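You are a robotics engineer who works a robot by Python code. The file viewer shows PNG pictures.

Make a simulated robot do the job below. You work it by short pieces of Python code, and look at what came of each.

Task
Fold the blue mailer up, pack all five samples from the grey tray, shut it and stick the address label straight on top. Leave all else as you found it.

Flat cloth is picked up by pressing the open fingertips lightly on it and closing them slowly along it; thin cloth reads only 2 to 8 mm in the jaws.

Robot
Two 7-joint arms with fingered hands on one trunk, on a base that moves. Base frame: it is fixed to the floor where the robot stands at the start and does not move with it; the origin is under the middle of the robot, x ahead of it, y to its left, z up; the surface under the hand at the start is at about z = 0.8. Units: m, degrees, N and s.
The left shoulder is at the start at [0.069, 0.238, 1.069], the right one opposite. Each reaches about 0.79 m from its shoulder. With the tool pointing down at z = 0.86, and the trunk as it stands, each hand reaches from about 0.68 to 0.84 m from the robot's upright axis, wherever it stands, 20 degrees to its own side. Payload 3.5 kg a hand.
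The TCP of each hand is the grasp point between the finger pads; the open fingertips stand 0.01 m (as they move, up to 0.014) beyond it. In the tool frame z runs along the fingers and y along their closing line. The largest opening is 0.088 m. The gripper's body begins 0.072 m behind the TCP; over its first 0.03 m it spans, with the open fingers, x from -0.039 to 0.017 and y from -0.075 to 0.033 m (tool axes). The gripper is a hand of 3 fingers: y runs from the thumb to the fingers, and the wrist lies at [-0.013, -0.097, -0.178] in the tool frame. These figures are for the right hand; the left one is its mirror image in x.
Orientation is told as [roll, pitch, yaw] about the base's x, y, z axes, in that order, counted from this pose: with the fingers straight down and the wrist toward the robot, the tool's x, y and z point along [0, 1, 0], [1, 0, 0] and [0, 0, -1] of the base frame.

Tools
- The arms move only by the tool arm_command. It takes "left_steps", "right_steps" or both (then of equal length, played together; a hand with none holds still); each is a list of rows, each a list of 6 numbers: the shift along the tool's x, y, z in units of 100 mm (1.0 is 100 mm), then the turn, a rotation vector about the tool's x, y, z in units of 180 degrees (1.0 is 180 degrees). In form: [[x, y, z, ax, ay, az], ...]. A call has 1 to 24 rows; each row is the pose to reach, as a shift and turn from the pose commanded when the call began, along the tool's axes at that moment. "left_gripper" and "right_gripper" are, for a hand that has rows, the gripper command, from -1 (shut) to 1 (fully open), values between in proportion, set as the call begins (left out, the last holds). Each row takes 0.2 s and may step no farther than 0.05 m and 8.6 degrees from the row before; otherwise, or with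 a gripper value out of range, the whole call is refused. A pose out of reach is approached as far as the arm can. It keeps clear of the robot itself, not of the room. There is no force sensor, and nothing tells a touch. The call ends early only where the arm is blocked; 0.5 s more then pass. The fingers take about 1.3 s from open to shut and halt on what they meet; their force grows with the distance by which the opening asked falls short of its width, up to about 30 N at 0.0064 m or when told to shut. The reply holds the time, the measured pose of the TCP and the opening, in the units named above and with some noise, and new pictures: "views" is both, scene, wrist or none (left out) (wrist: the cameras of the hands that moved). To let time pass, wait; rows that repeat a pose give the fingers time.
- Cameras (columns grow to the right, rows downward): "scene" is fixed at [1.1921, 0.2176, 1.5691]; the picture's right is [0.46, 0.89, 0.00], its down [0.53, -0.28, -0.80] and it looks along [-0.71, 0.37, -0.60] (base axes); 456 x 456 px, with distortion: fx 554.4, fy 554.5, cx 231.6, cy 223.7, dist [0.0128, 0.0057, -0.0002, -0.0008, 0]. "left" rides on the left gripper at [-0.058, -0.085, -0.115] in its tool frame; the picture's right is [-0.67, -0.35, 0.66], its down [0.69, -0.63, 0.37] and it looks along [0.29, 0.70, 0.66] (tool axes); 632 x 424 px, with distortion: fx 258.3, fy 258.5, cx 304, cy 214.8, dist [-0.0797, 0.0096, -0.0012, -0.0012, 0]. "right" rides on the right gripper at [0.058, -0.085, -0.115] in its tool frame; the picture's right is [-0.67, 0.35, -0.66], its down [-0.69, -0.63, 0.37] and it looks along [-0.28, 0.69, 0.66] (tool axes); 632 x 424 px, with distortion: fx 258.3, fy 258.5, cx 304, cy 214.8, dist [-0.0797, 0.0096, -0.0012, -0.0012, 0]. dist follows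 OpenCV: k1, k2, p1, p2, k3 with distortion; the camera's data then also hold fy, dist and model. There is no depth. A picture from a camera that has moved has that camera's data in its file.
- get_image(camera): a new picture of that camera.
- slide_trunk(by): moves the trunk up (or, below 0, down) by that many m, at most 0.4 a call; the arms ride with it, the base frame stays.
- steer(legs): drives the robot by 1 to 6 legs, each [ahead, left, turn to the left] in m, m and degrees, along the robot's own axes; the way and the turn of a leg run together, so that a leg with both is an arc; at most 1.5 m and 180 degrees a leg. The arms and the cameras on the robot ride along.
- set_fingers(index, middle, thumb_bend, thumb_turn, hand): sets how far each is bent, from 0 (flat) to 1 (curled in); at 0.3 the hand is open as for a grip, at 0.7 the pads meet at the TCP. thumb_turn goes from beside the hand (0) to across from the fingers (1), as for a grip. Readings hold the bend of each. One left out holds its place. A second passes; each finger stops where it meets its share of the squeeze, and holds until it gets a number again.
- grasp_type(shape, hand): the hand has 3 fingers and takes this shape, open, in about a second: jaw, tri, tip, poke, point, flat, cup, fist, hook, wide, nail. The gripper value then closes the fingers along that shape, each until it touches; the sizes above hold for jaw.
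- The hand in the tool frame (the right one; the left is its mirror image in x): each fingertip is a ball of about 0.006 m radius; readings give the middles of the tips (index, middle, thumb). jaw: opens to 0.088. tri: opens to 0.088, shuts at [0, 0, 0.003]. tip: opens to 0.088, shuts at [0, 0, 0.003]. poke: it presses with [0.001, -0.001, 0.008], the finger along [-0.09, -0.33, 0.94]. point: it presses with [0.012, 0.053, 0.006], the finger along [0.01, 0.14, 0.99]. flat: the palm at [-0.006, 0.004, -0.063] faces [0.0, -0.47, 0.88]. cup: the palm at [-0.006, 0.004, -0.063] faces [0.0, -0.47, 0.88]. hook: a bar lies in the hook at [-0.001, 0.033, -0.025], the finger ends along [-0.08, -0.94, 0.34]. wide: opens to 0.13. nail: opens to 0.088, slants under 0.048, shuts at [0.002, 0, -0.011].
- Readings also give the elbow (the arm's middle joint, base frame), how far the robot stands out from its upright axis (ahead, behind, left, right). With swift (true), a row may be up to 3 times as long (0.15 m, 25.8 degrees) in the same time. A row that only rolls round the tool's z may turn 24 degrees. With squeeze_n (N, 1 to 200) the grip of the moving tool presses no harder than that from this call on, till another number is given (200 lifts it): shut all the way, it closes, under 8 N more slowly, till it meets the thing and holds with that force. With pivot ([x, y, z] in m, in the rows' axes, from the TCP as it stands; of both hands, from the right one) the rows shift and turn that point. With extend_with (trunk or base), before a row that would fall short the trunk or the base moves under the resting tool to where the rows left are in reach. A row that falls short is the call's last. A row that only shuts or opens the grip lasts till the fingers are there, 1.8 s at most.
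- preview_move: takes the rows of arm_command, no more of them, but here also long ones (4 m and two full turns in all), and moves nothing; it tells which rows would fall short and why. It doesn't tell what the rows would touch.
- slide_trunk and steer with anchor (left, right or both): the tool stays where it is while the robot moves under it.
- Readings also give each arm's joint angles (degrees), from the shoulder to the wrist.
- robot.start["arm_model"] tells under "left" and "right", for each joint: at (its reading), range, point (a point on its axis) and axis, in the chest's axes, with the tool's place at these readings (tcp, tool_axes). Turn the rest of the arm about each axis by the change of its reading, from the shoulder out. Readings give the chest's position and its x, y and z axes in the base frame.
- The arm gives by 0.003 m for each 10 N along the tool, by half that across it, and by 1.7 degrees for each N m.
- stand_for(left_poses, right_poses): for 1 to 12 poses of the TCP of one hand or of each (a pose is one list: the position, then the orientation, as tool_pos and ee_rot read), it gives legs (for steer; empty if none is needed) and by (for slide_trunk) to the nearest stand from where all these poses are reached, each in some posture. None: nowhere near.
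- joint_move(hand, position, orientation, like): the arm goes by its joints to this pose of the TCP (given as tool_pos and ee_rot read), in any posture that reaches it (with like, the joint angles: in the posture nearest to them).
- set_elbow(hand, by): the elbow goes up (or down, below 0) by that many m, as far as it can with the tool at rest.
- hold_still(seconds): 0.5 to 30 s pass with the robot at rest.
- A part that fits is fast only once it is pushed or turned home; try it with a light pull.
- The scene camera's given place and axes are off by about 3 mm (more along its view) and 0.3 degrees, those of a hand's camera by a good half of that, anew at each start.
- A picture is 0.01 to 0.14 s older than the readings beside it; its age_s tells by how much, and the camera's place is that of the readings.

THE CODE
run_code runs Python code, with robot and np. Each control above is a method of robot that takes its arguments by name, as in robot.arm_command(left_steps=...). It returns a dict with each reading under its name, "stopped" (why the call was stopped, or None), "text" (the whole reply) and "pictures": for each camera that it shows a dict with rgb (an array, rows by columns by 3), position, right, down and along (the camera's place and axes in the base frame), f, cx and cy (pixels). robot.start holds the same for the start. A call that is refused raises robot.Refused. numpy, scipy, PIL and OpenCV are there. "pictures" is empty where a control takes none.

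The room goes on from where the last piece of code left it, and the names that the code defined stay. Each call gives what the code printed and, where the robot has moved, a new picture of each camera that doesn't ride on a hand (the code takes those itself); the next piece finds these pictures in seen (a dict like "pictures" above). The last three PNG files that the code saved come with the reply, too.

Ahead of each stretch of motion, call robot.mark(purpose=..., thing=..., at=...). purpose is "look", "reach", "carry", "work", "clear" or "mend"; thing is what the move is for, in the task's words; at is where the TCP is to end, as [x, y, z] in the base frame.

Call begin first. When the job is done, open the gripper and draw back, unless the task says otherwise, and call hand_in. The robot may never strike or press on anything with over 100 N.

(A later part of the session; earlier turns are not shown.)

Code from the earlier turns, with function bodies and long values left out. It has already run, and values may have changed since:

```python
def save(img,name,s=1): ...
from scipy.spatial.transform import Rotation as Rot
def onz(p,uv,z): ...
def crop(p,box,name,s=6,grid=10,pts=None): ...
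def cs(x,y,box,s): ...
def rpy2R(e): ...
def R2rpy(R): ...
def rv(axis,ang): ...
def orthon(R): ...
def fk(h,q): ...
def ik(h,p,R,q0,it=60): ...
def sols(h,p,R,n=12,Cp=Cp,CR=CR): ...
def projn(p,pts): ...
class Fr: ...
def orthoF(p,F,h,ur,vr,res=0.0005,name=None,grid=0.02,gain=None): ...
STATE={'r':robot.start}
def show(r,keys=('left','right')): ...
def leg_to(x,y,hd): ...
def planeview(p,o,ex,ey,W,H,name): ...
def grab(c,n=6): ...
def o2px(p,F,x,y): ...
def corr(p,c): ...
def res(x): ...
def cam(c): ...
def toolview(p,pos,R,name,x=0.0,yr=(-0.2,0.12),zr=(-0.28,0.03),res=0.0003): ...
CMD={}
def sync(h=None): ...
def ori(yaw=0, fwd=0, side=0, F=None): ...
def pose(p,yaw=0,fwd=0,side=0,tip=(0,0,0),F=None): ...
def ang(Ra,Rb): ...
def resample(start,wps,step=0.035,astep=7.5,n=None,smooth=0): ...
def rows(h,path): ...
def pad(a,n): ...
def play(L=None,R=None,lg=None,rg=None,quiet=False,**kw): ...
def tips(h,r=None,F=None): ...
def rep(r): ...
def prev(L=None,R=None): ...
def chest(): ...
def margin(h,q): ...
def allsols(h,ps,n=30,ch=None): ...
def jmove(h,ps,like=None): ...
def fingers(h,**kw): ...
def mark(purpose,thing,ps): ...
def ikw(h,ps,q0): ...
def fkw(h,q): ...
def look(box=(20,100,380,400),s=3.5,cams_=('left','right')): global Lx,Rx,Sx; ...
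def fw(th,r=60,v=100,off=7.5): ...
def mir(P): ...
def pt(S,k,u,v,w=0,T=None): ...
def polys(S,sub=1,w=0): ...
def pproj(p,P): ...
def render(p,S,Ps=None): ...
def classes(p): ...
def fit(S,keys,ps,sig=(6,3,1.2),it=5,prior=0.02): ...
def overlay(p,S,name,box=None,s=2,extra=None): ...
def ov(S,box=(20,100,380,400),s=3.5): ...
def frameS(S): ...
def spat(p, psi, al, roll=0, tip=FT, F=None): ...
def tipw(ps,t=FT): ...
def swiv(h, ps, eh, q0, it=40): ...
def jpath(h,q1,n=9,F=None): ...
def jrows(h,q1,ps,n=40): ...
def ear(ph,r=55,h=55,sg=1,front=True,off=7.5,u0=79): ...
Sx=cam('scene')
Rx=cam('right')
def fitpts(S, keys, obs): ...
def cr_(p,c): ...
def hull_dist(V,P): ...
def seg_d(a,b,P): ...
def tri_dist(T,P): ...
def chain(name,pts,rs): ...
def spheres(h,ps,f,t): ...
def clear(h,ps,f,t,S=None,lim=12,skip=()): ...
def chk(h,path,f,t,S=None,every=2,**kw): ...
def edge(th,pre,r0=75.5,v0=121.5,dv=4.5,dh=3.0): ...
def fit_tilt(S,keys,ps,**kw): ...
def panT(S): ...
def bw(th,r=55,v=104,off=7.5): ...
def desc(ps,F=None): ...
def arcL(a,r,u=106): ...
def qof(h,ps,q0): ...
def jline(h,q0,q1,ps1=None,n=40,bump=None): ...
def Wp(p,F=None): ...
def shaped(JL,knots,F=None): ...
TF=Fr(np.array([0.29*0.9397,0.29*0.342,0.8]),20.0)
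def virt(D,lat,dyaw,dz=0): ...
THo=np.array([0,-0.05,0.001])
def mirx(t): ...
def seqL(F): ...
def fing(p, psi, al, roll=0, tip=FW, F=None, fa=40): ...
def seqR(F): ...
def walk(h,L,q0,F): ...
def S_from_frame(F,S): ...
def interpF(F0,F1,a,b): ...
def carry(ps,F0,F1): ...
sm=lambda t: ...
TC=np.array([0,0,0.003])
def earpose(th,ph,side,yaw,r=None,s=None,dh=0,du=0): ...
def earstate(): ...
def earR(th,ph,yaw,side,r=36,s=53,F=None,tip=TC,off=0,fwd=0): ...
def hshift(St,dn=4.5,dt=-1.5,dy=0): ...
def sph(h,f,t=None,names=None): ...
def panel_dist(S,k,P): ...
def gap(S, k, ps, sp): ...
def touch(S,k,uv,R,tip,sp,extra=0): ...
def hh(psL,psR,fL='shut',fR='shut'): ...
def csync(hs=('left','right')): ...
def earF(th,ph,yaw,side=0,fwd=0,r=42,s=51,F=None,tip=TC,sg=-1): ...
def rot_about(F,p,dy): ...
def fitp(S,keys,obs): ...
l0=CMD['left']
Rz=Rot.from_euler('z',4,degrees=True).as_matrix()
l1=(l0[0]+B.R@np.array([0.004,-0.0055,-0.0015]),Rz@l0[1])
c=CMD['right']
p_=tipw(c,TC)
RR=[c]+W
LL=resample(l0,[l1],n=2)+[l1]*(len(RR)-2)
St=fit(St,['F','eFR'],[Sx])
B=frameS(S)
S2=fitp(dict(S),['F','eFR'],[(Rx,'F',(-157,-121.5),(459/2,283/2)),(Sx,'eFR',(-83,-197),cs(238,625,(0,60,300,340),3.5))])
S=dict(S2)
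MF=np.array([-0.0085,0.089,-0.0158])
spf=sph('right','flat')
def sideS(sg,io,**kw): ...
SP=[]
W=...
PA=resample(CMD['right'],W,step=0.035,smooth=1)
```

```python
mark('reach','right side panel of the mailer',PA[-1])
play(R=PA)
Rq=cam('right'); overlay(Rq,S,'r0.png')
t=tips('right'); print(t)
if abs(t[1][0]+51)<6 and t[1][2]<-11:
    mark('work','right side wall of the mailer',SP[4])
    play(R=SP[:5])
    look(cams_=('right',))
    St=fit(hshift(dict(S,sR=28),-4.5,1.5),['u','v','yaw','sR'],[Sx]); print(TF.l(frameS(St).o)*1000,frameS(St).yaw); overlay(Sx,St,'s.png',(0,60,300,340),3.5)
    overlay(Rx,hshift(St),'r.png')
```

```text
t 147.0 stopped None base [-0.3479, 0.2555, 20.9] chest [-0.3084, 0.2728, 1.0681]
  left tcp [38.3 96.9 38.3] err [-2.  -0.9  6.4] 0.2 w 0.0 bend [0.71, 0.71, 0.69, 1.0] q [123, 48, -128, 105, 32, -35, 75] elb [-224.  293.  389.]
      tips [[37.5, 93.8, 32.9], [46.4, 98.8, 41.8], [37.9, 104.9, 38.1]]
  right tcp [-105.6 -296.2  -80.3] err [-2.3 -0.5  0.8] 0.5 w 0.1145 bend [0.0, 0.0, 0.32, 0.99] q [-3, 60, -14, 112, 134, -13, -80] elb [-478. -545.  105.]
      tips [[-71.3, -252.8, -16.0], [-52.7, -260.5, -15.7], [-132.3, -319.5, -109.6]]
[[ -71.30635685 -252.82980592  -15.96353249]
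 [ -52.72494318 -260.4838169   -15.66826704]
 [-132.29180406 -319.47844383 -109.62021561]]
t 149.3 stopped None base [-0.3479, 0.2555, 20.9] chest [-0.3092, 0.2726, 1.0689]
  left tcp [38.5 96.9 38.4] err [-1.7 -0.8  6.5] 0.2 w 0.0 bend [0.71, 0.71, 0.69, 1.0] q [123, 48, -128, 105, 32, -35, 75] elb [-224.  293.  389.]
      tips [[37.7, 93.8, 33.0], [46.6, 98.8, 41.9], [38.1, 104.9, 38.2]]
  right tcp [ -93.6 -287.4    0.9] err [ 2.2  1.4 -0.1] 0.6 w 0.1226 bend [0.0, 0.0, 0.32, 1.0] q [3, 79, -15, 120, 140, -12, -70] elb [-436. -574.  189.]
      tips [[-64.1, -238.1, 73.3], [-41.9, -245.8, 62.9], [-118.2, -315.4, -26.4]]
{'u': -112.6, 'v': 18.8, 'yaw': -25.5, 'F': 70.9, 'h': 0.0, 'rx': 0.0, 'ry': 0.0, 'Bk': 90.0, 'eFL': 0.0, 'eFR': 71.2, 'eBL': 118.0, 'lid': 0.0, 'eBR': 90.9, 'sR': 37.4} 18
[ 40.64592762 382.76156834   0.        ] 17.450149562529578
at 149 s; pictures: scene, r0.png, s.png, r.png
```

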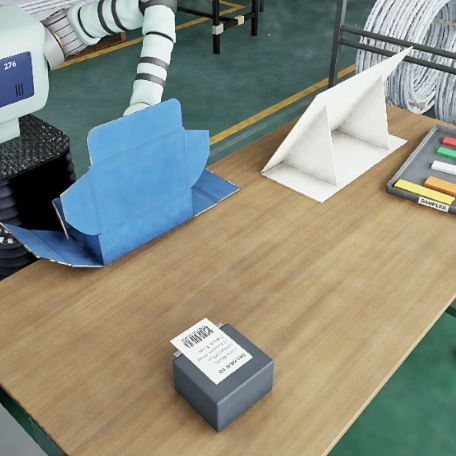

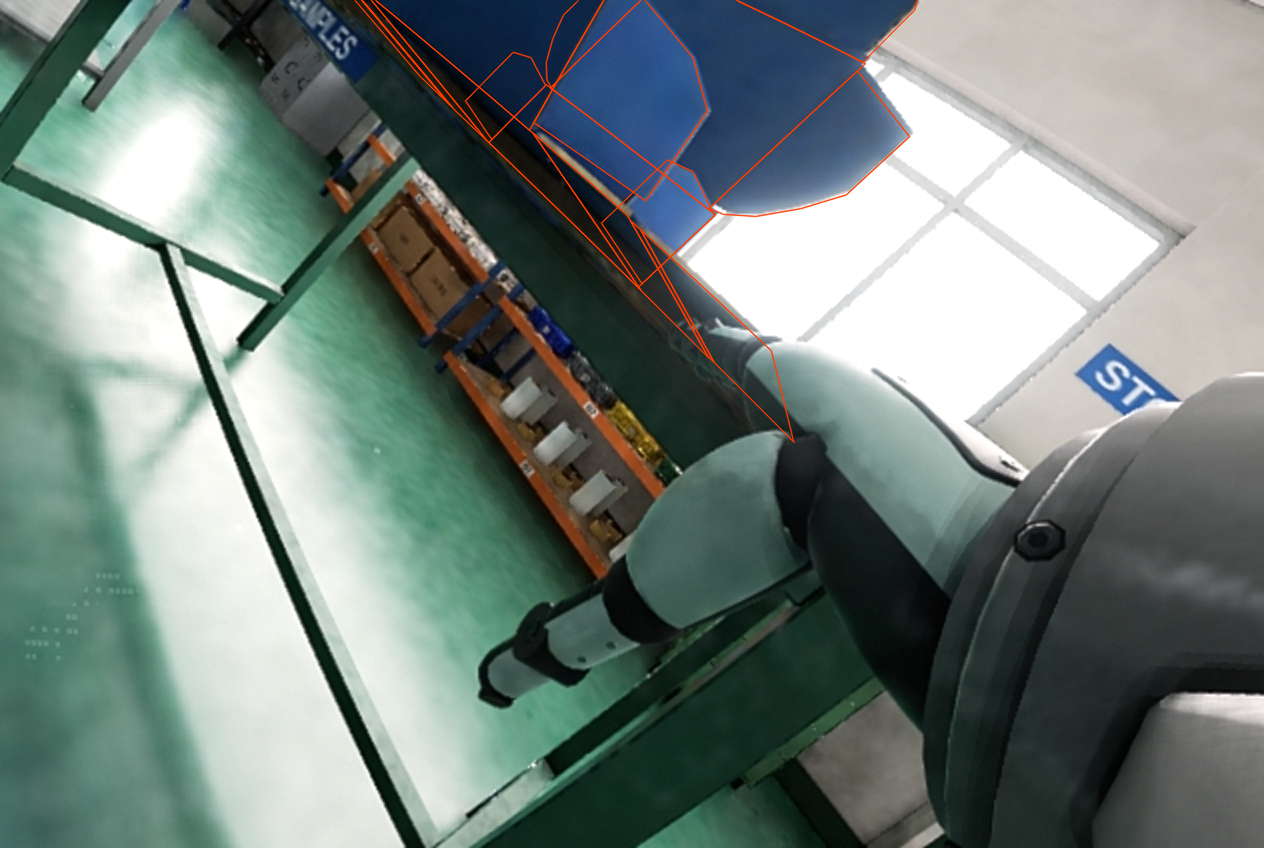

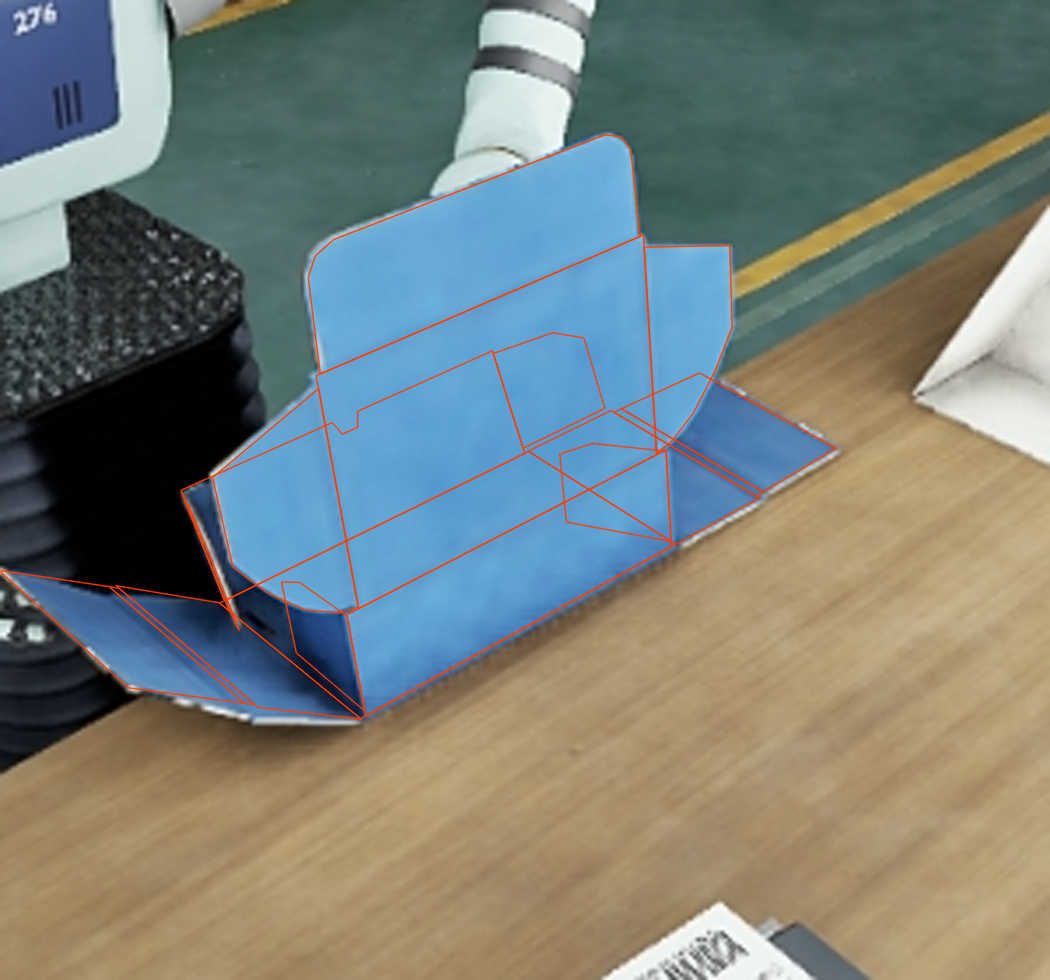

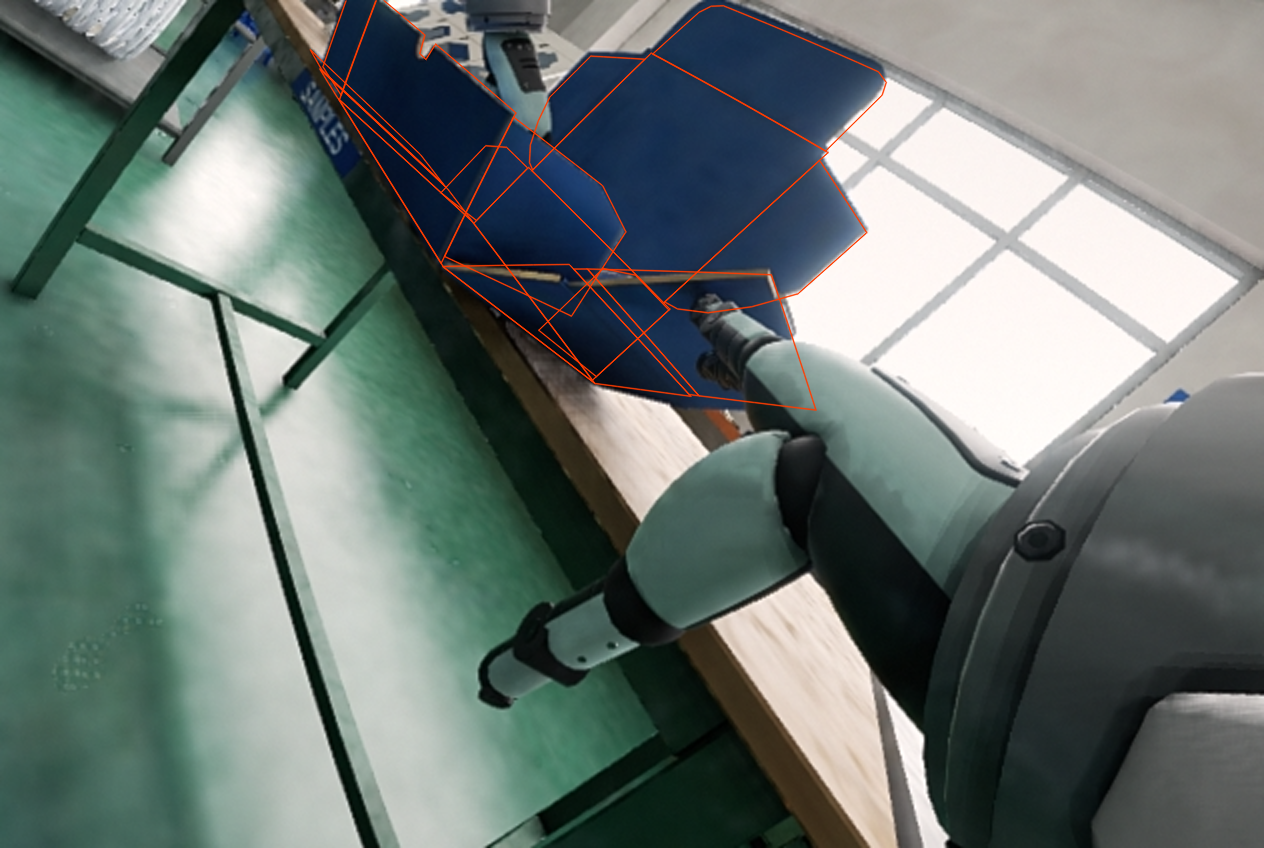

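```python
St=fit(dict(St,sR=30,rollR=12),['sR','rollR'],[Sx],sig=(3,1.2))
S=hshift(St); B=frameS(S)
def roll_path(seq,sp=spf,tip=MF,k='R',show=True):
    out=[]
    for sg,io,u_,rho,psi,al in seq:
        Sk=dict(S,**{'s'+k:sg,'roll'+k:io}); sgn=-1 if k=='R' else 1
        R_=fing((0,0,0),psi,al,tip=tip,fa=41)[1]
        ps,who=touch(Sk,'i'+k,(u_,sgn*(209+rho)),R_,tip,sp); out.append(ps)
        if show: print(sg,io,who,np.round(tipw(ps,tip)),clear('right' if k=='R' else 'left',ps,'flat','open',Sk,lim=6))
    return out
print(np.round(tipw(CMD['right'],MF)))
SP=roll_path([(39,14,-43,52,52,16),(48,16,-42,51,57,18),(57,18,-41,50,62,20),(65,20,-40,50,66,22)])
mark('work','right side wall of the mailer',SP[-1])
play(R=SP)
look(cams_=('right',))
St=fit(hshift(dict(S,sR=63,rollR=22,eFR=78),-4.5,1.5),['u','v','yaw','sR','rollR'],[Sx]); print(TF.l(frameS(St).o)*1000,frameS(St).yaw); overlay(Sx,St,'s.png',(0,60,300,340),3.5)
overlay(Rx,hshift(St),'r.png')
```

```text
{'u': -112.6, 'v': 18.8, 'yaw': -25.5, 'F': 70.9, 'h': 0.0, 'rx': 0.0, 'ry': 0.0, 'Bk': 90.0, 'eFL': 0.0, 'eFR': 71.2, 'eBL': 118.0, 'lid': 0.0, 'eBR': 90.9, 'sR': 34.4, 'rollR': 8.5} 12
[ -48. -245.   64.]
39 14 idxtip [ -43. -229.   91.] iR:midtip 3,idx 4,idxtip 0
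48 16 idxtip [ -42. -210.  107.] iR:midtip 2,idx 5,idxtip 0
57 18 idxtip [ -41. -189.  119.] iR:midtip 0,idxtip 0
65 20 midtip [ -40. -170.  127.] iR:midtip 0,idxtip 1
t 150.7 stopped None base [-0.3479, 0.2555, 20.9] chest [-0.309, 0.2729, 1.0688]
  left tcp [38.5 97.2 38.4] err [-1.8 -0.9  6.5] 0.3 w 0.0 bend [0.71, 0.71, 0.69, 1.0] q [123, 48, -128, 105, 32, -36, 75] elb [-223.  295.  389.]
      tips [[37.7, 94.1, 33.0], [46.5, 99.0, 41.9], [38.1, 105.2, 38.2]]
  right tcp [ -75.6 -231.9   73.9] err [1.5 0.7 1.1] 0.5 w 0.1147 bend [0.0, 0.0, 0.32, 1.0] q [37, 87, -34, 117, 139, -32, -48] elb [-356. -559.  245.]
      tips [[-58.6, -170.3, 129.1], [-38.1, -168.4, 128.7], [-91.6, -268.9, 51.3]]
{'u': -112.7, 'v': 19.0, 'yaw': -25.6, 'F': 70.9, 'h': 0.0, 'rx': 0.0, 'ry': 0.0, 'Bk': 90.0, 'eFL': 0.0, 'eFR': 78.0, 'eBL': 118.0, 'lid': 0.0, 'eBR': 90.9, 'sR': 64.1, 'rollR': 19.6} 13
[ 40.47035544 382.86871383   0.        ] 17.43666222672063
at 151 s; pictures: scene, s.png, r.png
```

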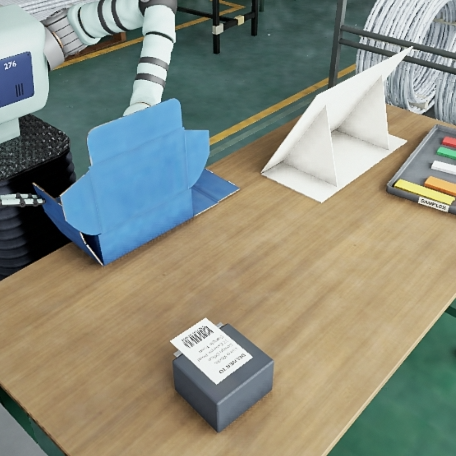

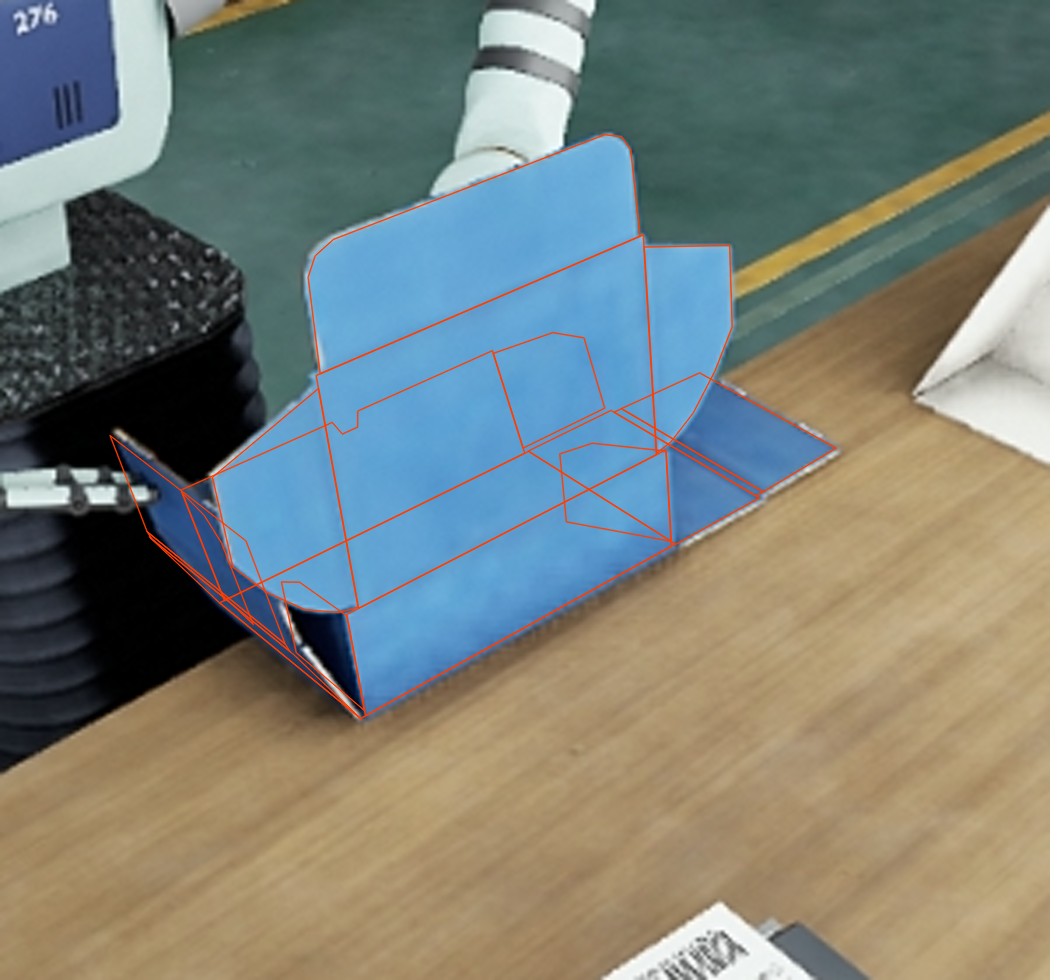

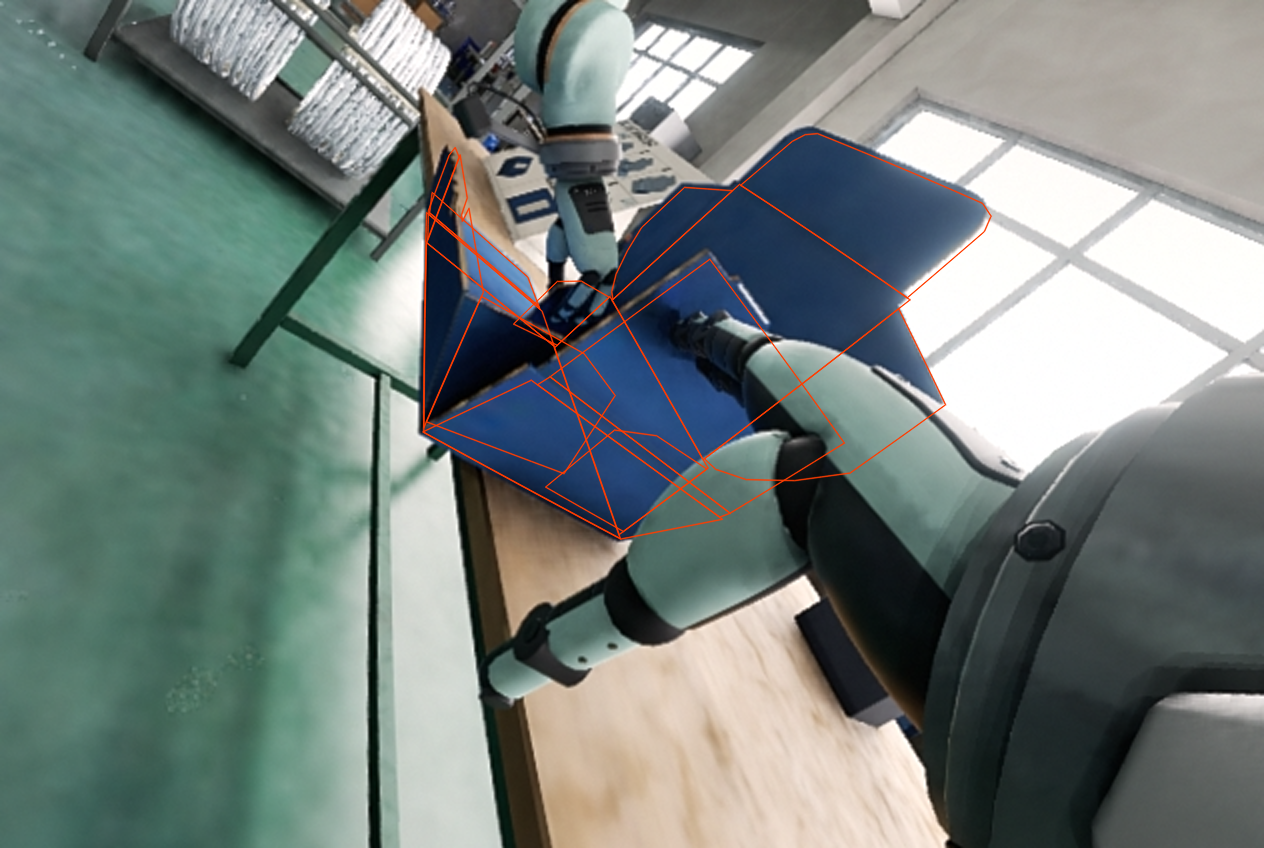

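```python
S=hshift(St); B=frameS(S)
S=fitp(S,['F'],[(Rx,'F',(-157,-121.5),(466/2,293/2))])
S=fitp(S,['sR','rollR'],[(Rx,'sR',(-79.5,-202),(530/2,366/2)),(Rx,'iR',(-73,-284),(708/2,251/2))])
SP=roll_path([(74,21,-40,50,70,23),(82,24,-40,50,74,24),(89,28,-40,50,77,25),(91,40,-40,50,80,26),(91,54,-40,50,83,27)])
mark('work','right side wall of the mailer',SP[-1])
play(R=SP)
look(cams_=('right','left'))
St=fit(hshift(dict(S,sR=88,rollR=55,eFR=90),-4.5,1.5),['u','v','yaw'],[Sx]); print(TF.l(frameS(St).o)*1000,frameS(St).yaw); overlay(Sx,St,'s.png',(20,150,170,300),7)
overlay(Rx,hshift(St),'r.png'); save(Lx['rgb'],'l.png',2)
```

```text
{'F': np.float64(66.2)} [ 1.  -3.2]
{'sR': np.float64(68.8), 'rollR': np.float64(13.0)} [ 1.3  0.6  0.9 -0.5]
74 21 midtip [ -40. -149.  133.] iR:midtip 0,idxtip 3
82 24 midtip [ -40. -128.  135.] iR:midtip 0,idxtip 4
89 28 midtip [ -40. -108.  133.] iR:midtip 0,idxtip 5
91 40 midtip [-40. -94. 127.] iR:midtip 0,idxtip 6
91 54 midtip [-40. -84. 119.] iR:midtip 0,idxtip 5
t 152.4 stopped None base [-0.3479, 0.2555, 20.9] chest [-0.3095, 0.2729, 1.0689]
  left tcp [38.5 97.6 38.4] err [-1.9 -0.4  6.5] 0.3 w 0.0 bend [0.71, 0.71, 0.69, 1.0] q [123, 48, -128, 105, 32, -35, 75] elb [-223.  295.  389.]
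      tips [[37.7, 94.5, 33.0], [46.5, 99.4, 41.9], [38.1, 105.6, 38.2]]
  right tcp [ -56.2 -156.3   72.7] err [1.5 2.2 1.5] 0.7 w 0.1147 bend [0.0, 0.02, 0.32, 1.0] q [58, 70, -45, 105, 136, -53, -39] elb [-273. -506.  207.]
      tips [[-57.8, -88.7, 123.3], [-32.9, -83.8, 120.1], [-60.7, -197.9, 53.1]]
{'u': -111.5, 'v': 18.3, 'yaw': -25.3, 'F': 66.2, 'h': 0.0, 'rx': 0.0, 'ry': 0.0, 'Bk': 90.0, 'eFL': 0.0, 'eFR': 90.0, 'eBL': 118.0, 'lid': 0.0, 'eBR': 90.9, 'sR': 88.0, 'rollR': 55.0} 14
[ 41.87497939 382.73461083   0.        ] 17.730611398726104
at 152 s; pictures: scene, s.png, r.png, l.png
```

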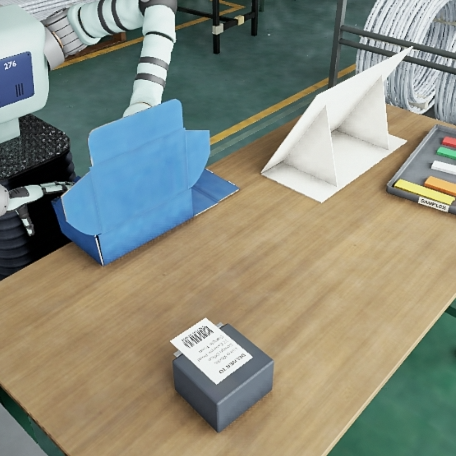

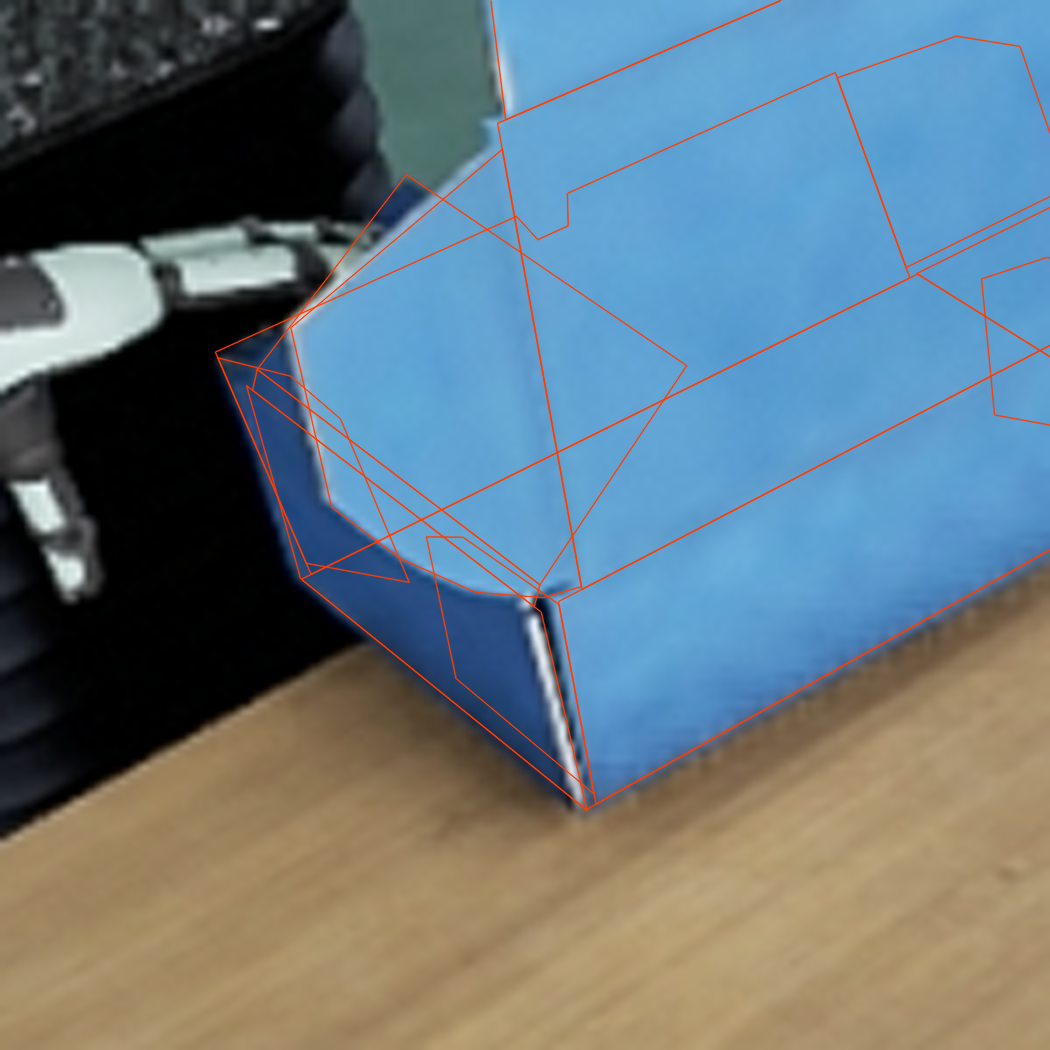

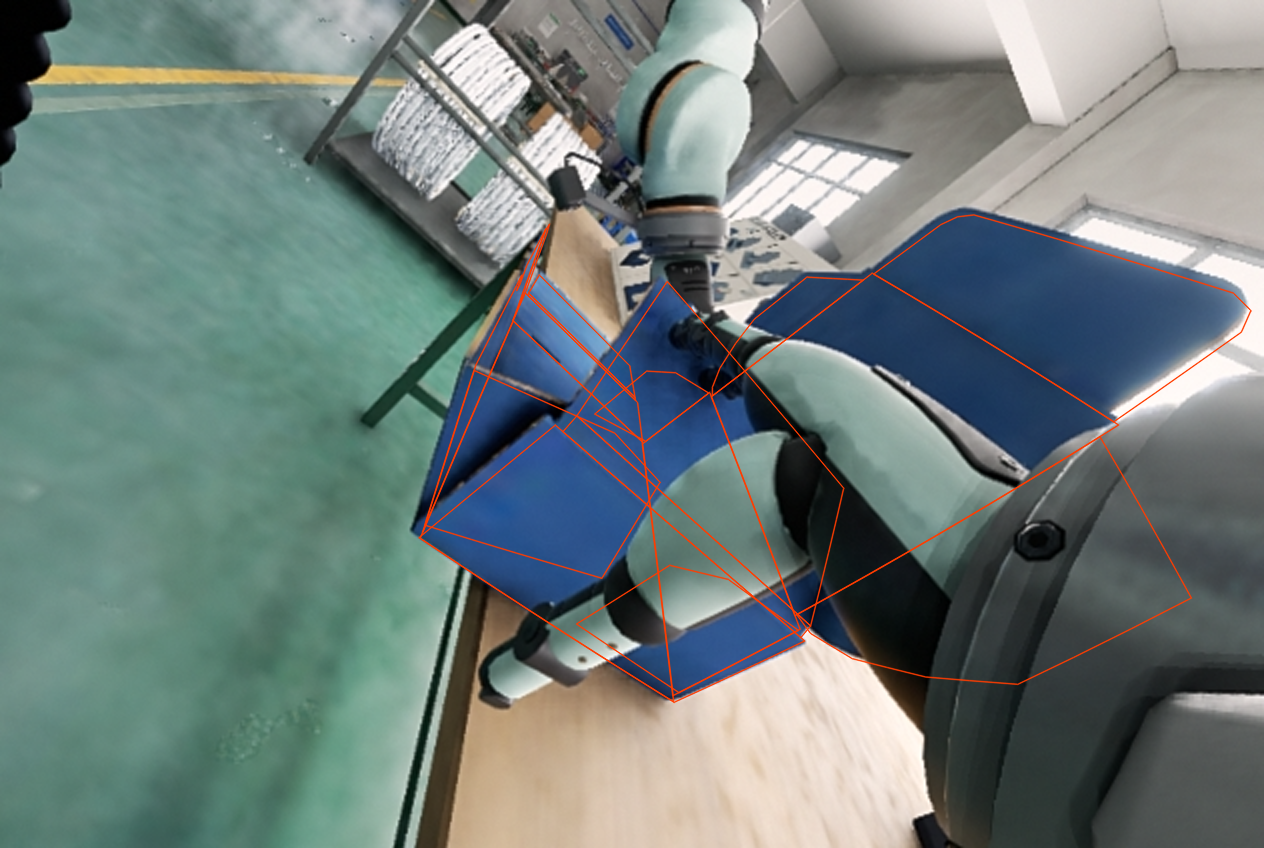

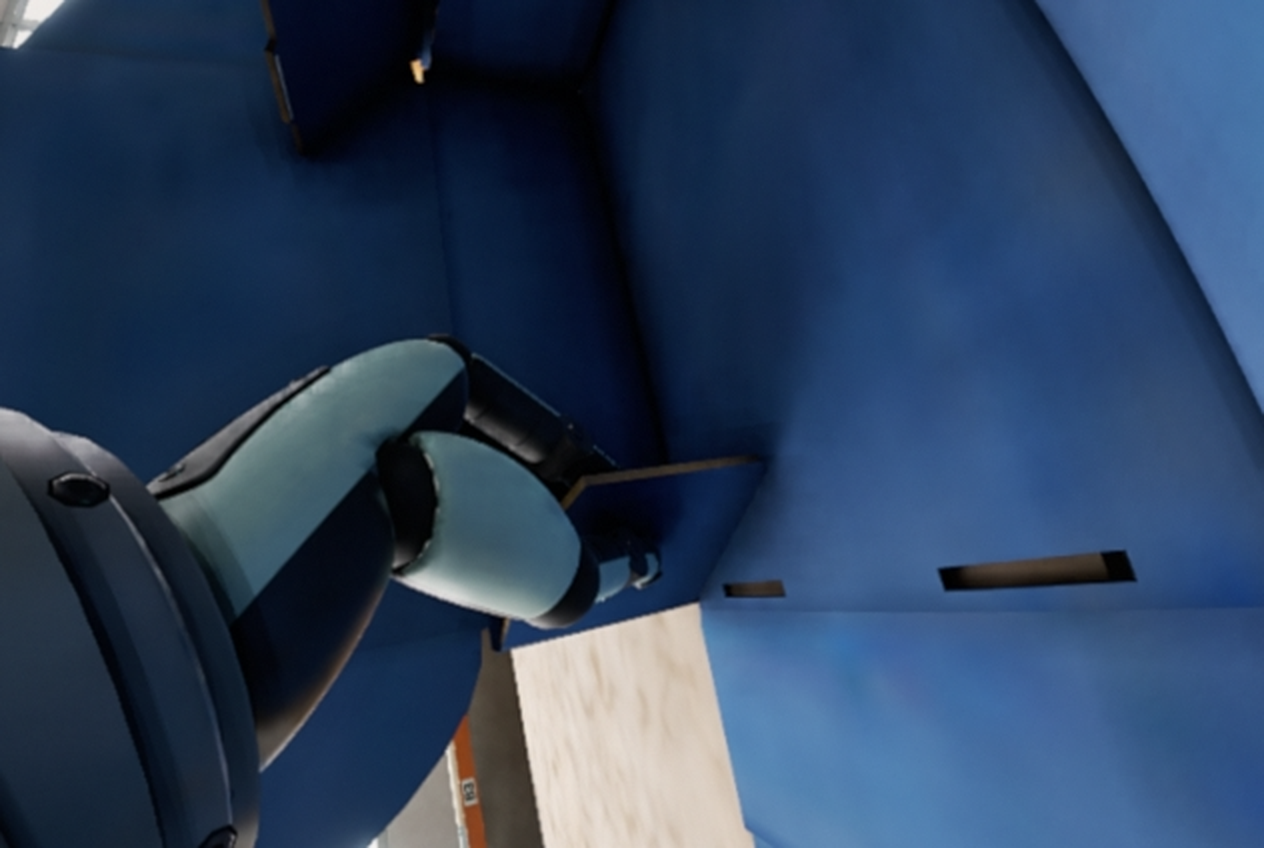

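```python
S=hshift(St); B=frameS(S)
S=fitp(S,['F'],[(Rx,'F',(-157,-121.5),(467/2,362/2))])
S=fitp(S,['sR','rollR'],[(Rx,'sR',(-79.5,-202),(549/2,414/2)),(Rx,'iR',(-73,-284),(667/2,281/2))])
SP=roll_path([(90,67,-40,51,85,28),(90,80,-40,51,87,30),(90,92,-40,51,89,32),(90,102,-40,51,90,34)])
mark('work','right side wall of the mailer',SP[-1])
play(R=SP)
look(cams_=('right','left'))
St=fit(hshift(dict(S,sR=90,rollR=100,eFR=90),-4.5,1.5),['u','v','yaw'],[Sx]); print(TF.l(frameS(St).o)*1000,frameS(St).yaw); overlay(Sx,St,'s.png',(20,150,170,300),7)
overlay(Rx,hshift(St),'r.png'); crop(Rx,(180,120,420,380),'r2.png',4,grid=1000)
```

```text
{'F': np.float64(64.4)} [ 0.1 -0.2]
{'sR': np.float64(91.6), 'rollR': np.float64(51.4)} [ 3.3  1.4 -1.  -1.9]
90 67 midtip [-40. -77. 111.] iR:mid 6,midtip 0,idxtip 5
90 80 midtip [-40. -72. 100.] iR:mid 4,midtip 0,idxtip 3
90 92 midtip [-40. -69.  89.] iR:mid 3,midtip 0,idx 5,idxtip 2
90 102 midtip [-40. -68.  80.] eFR:idx 5 | iR:mid 2,midtip 0,idx 2,idxtip 0
t 153.7 stopped None base [-0.3479, 0.2555, 20.9] chest [-0.3097, 0.273, 1.0703]
  left tcp [37.6 97.2 39.3] err [-1.9 -0.7  7.4] 0.2 w 0.0 bend [0.71, 0.71, 0.69, 1.0] q [123, 48, -128, 104, 32, -35, 75] elb [-221.  297.  388.]
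      tips [[36.8, 94.1, 33.9], [45.6, 98.9, 42.8], [37.2, 105.2, 39.1]]
  right tcp [ -49.  -147.6   50.3] err [-0.5  2.4  9. ] 2.7 w 0.1164 bend [0.0, 0.0, 0.32, 1.0] q [63, 64, -48, 97, 138, -64, -41] elb [-254. -481.  198.]
      tips [[-59.0, -75.2, 97.6], [-35.9, -65.0, 100.3], [-48.0, -190.9, 34.2]]
{'u': -110.8, 'v': 18.3, 'yaw': -25.1, 'F': 64.4, 'h': 0.0, 'rx': 0.0, 'ry': 0.0, 'Bk': 90.0, 'eFL': 0.0, 'eFR': 90.0, 'eBL': 118.0, 'lid': 0.0, 'eBR': 90.9, 'sR': 90.0, 'rollR': 100.0} 15
[ 42.45012313 382.99731423   0.        ] 17.86829081224734
at 154 s; pictures: scene, s.png, r.png, r2.png
```

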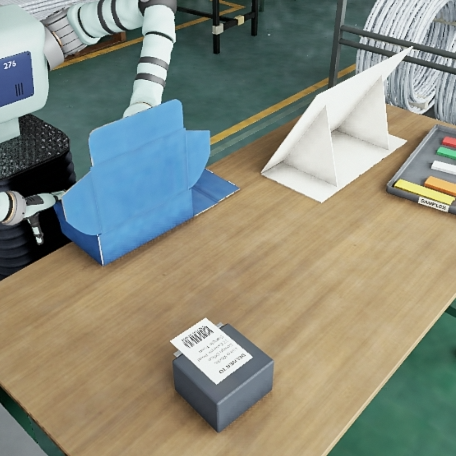

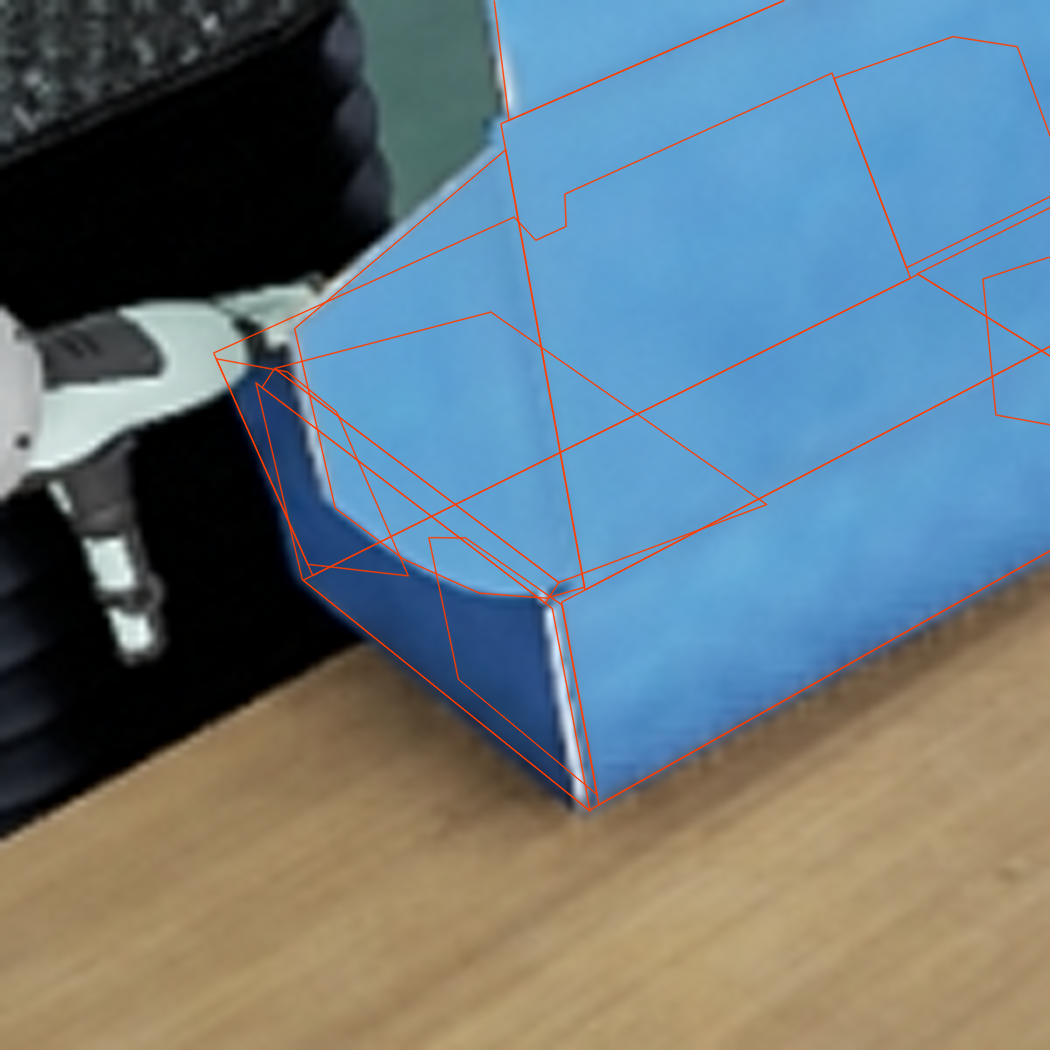

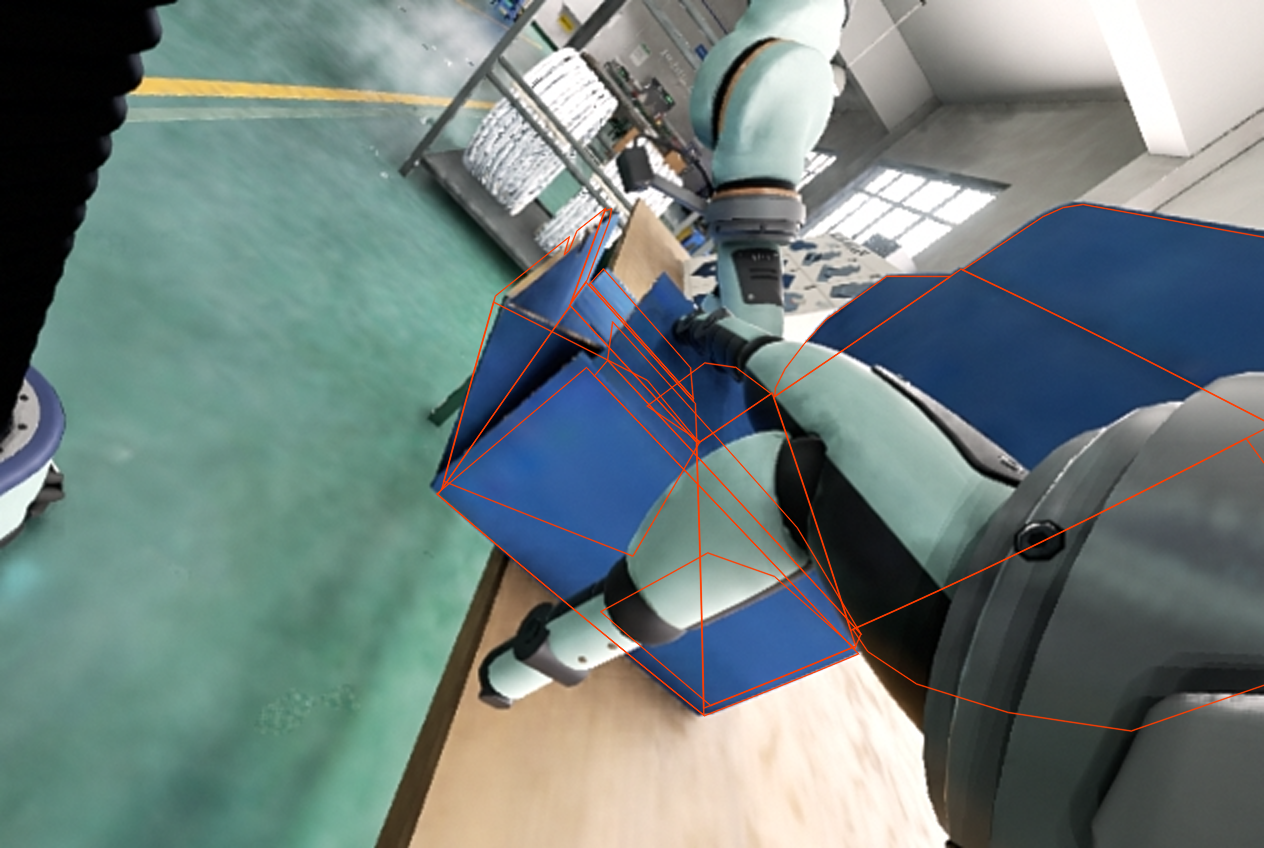

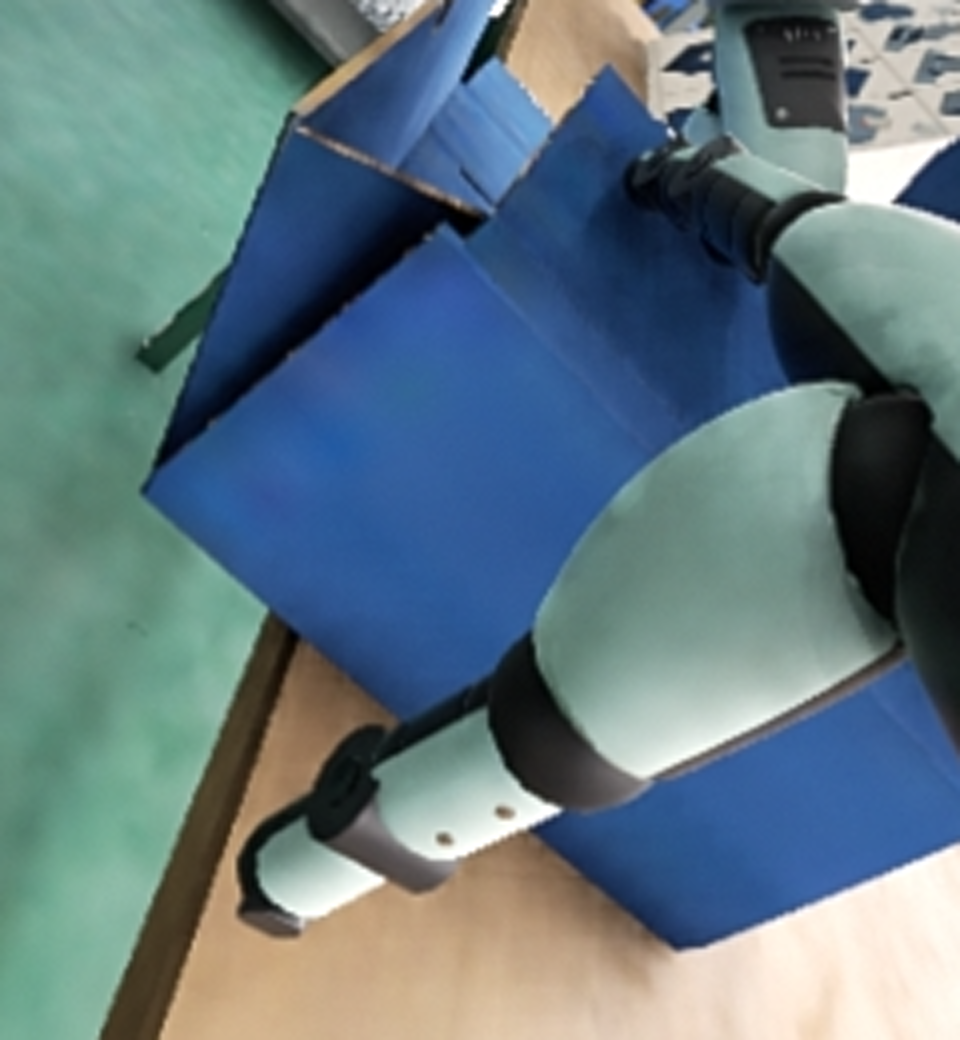

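```python
S=hshift(St); B=frameS(S)
S=fitp(S,['F'],[(Rx,'F',(-157,-121.5),(506/2,297/2))])
S=fitp(S,['sR','rollR'],[(Rx,'sR',(-79.5,-202),(583/2,353/2)),(Rx,'iR',(-73,-284),(665/2,273/2))])
print(np.round(tipw(CMD['right'],MF),1))
up=[fing((-38,-68,92),90,34,tip=MF,fa=41),fing((-37,-70,103),88,34,tip=MF,fa=41)]
mark('mend','right side wall of the mailer',up[-1])
play(R=up)
keep=dict(CMD)
r=robot.steer(legs=[[-0.06,0,0]],anchor='both'); rep(r)
csync()
look(cams_=('right','left'))
St=fit(hshift(dict(S,rollR=75),-4.5,1.5),['u','v','yaw','Bk'],[Sx]); print(TF.l(frameS(St).o)*1000,frameS(St).yaw); overlay(Sx,St,'s.png',(0,60,300,340),3.5)
overlay(Rx,hshift(St),'r.png')
```

```text
{'F': np.float64(66.8)} [-0.6  1.3]
{'sR': np.float64(98.1), 'rollR': np.float64(68.8)} [ 3.3  1.  -0.5 -0.6]
[-40.7 -68.3  79.6]
t 154.9 stopped None base [-0.3479, 0.2555, 20.9] chest [-0.3069, 0.273, 1.0688]
  left tcp [37.7 96.6 39.2] err [-1.5 -1.   7.3] 0.2 w 0.0 bend [0.71, 0.71, 0.69, 1.0] q [123, 48, -128, 105, 32, -35, 75] elb [-219.  297.  392.]
      tips [[36.9, 93.5, 33.8], [45.6, 98.7, 42.0], [36.6, 104.2, 38.9]]
  right tcp [ -47.6 -149.4   65.8] err [0.8 2.1 1.1] 1.0 w 0.1115 bend [0.03, 0.04, 0.32, 1.0] q [65, 66, -49, 99, 136, -64, -36] elb [-254. -483.  212.]
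      tips [[-49.0, -78.0, 104.9], [-35.6, -70.8, 100.5], [-48.2, -193.3, 51.1]]
t 157.6 stopped None base [-0.407, 0.2395, 20.8] chest [-0.3644, 0.2512, 1.0696]
  left tcp [37.1 97.6 38.8] err [-2.1  0.   6.9] 0.5 w 0.0 bend [0.71, 0.71, 0.69, 1.0] q [122, 42, -131, 88, 35, -22, 68] elb [-266.  268.  378.]
      tips [[36.2, 94.5, 33.4], [45.0, 99.7, 41.6], [36.0, 105.2, 38.5]]
  right tcp [ -47.8 -150.4   68.9] err [0.5 1.1 4.2] 0.7 w 0.1144 bend [0.0, 0.01, 0.32, 1.0] q [71, 57, -50, 82, 140, -72, -40] elb [-285. -447.  205.]
      tips [[-55.0, -77.2, 110.3], [-36.6, -69.8, 106.7], [-48.8, -194.3, 54.3]]
csync left [0.3 0.3 6. ]
csync right [0.7 0.9 3.9]
{'u': -112.1, 'v': 18.7, 'yaw': -25.4, 'F': 66.8, 'h': 0.0, 'rx': 0.0, 'ry': 0.0, 'Bk': 89.6, 'eFL': 0.0, 'eFR': 90.0, 'eBL': 118.0, 'lid': 0.0, 'eBR': 90.9, 'sR': 98.1, 'rollR': 75.0} 11
[ 41.17075963 382.83435426   0.        ] 17.595482729862866
at 158 s; pictures: scene, l.png, s.png, r.png
```

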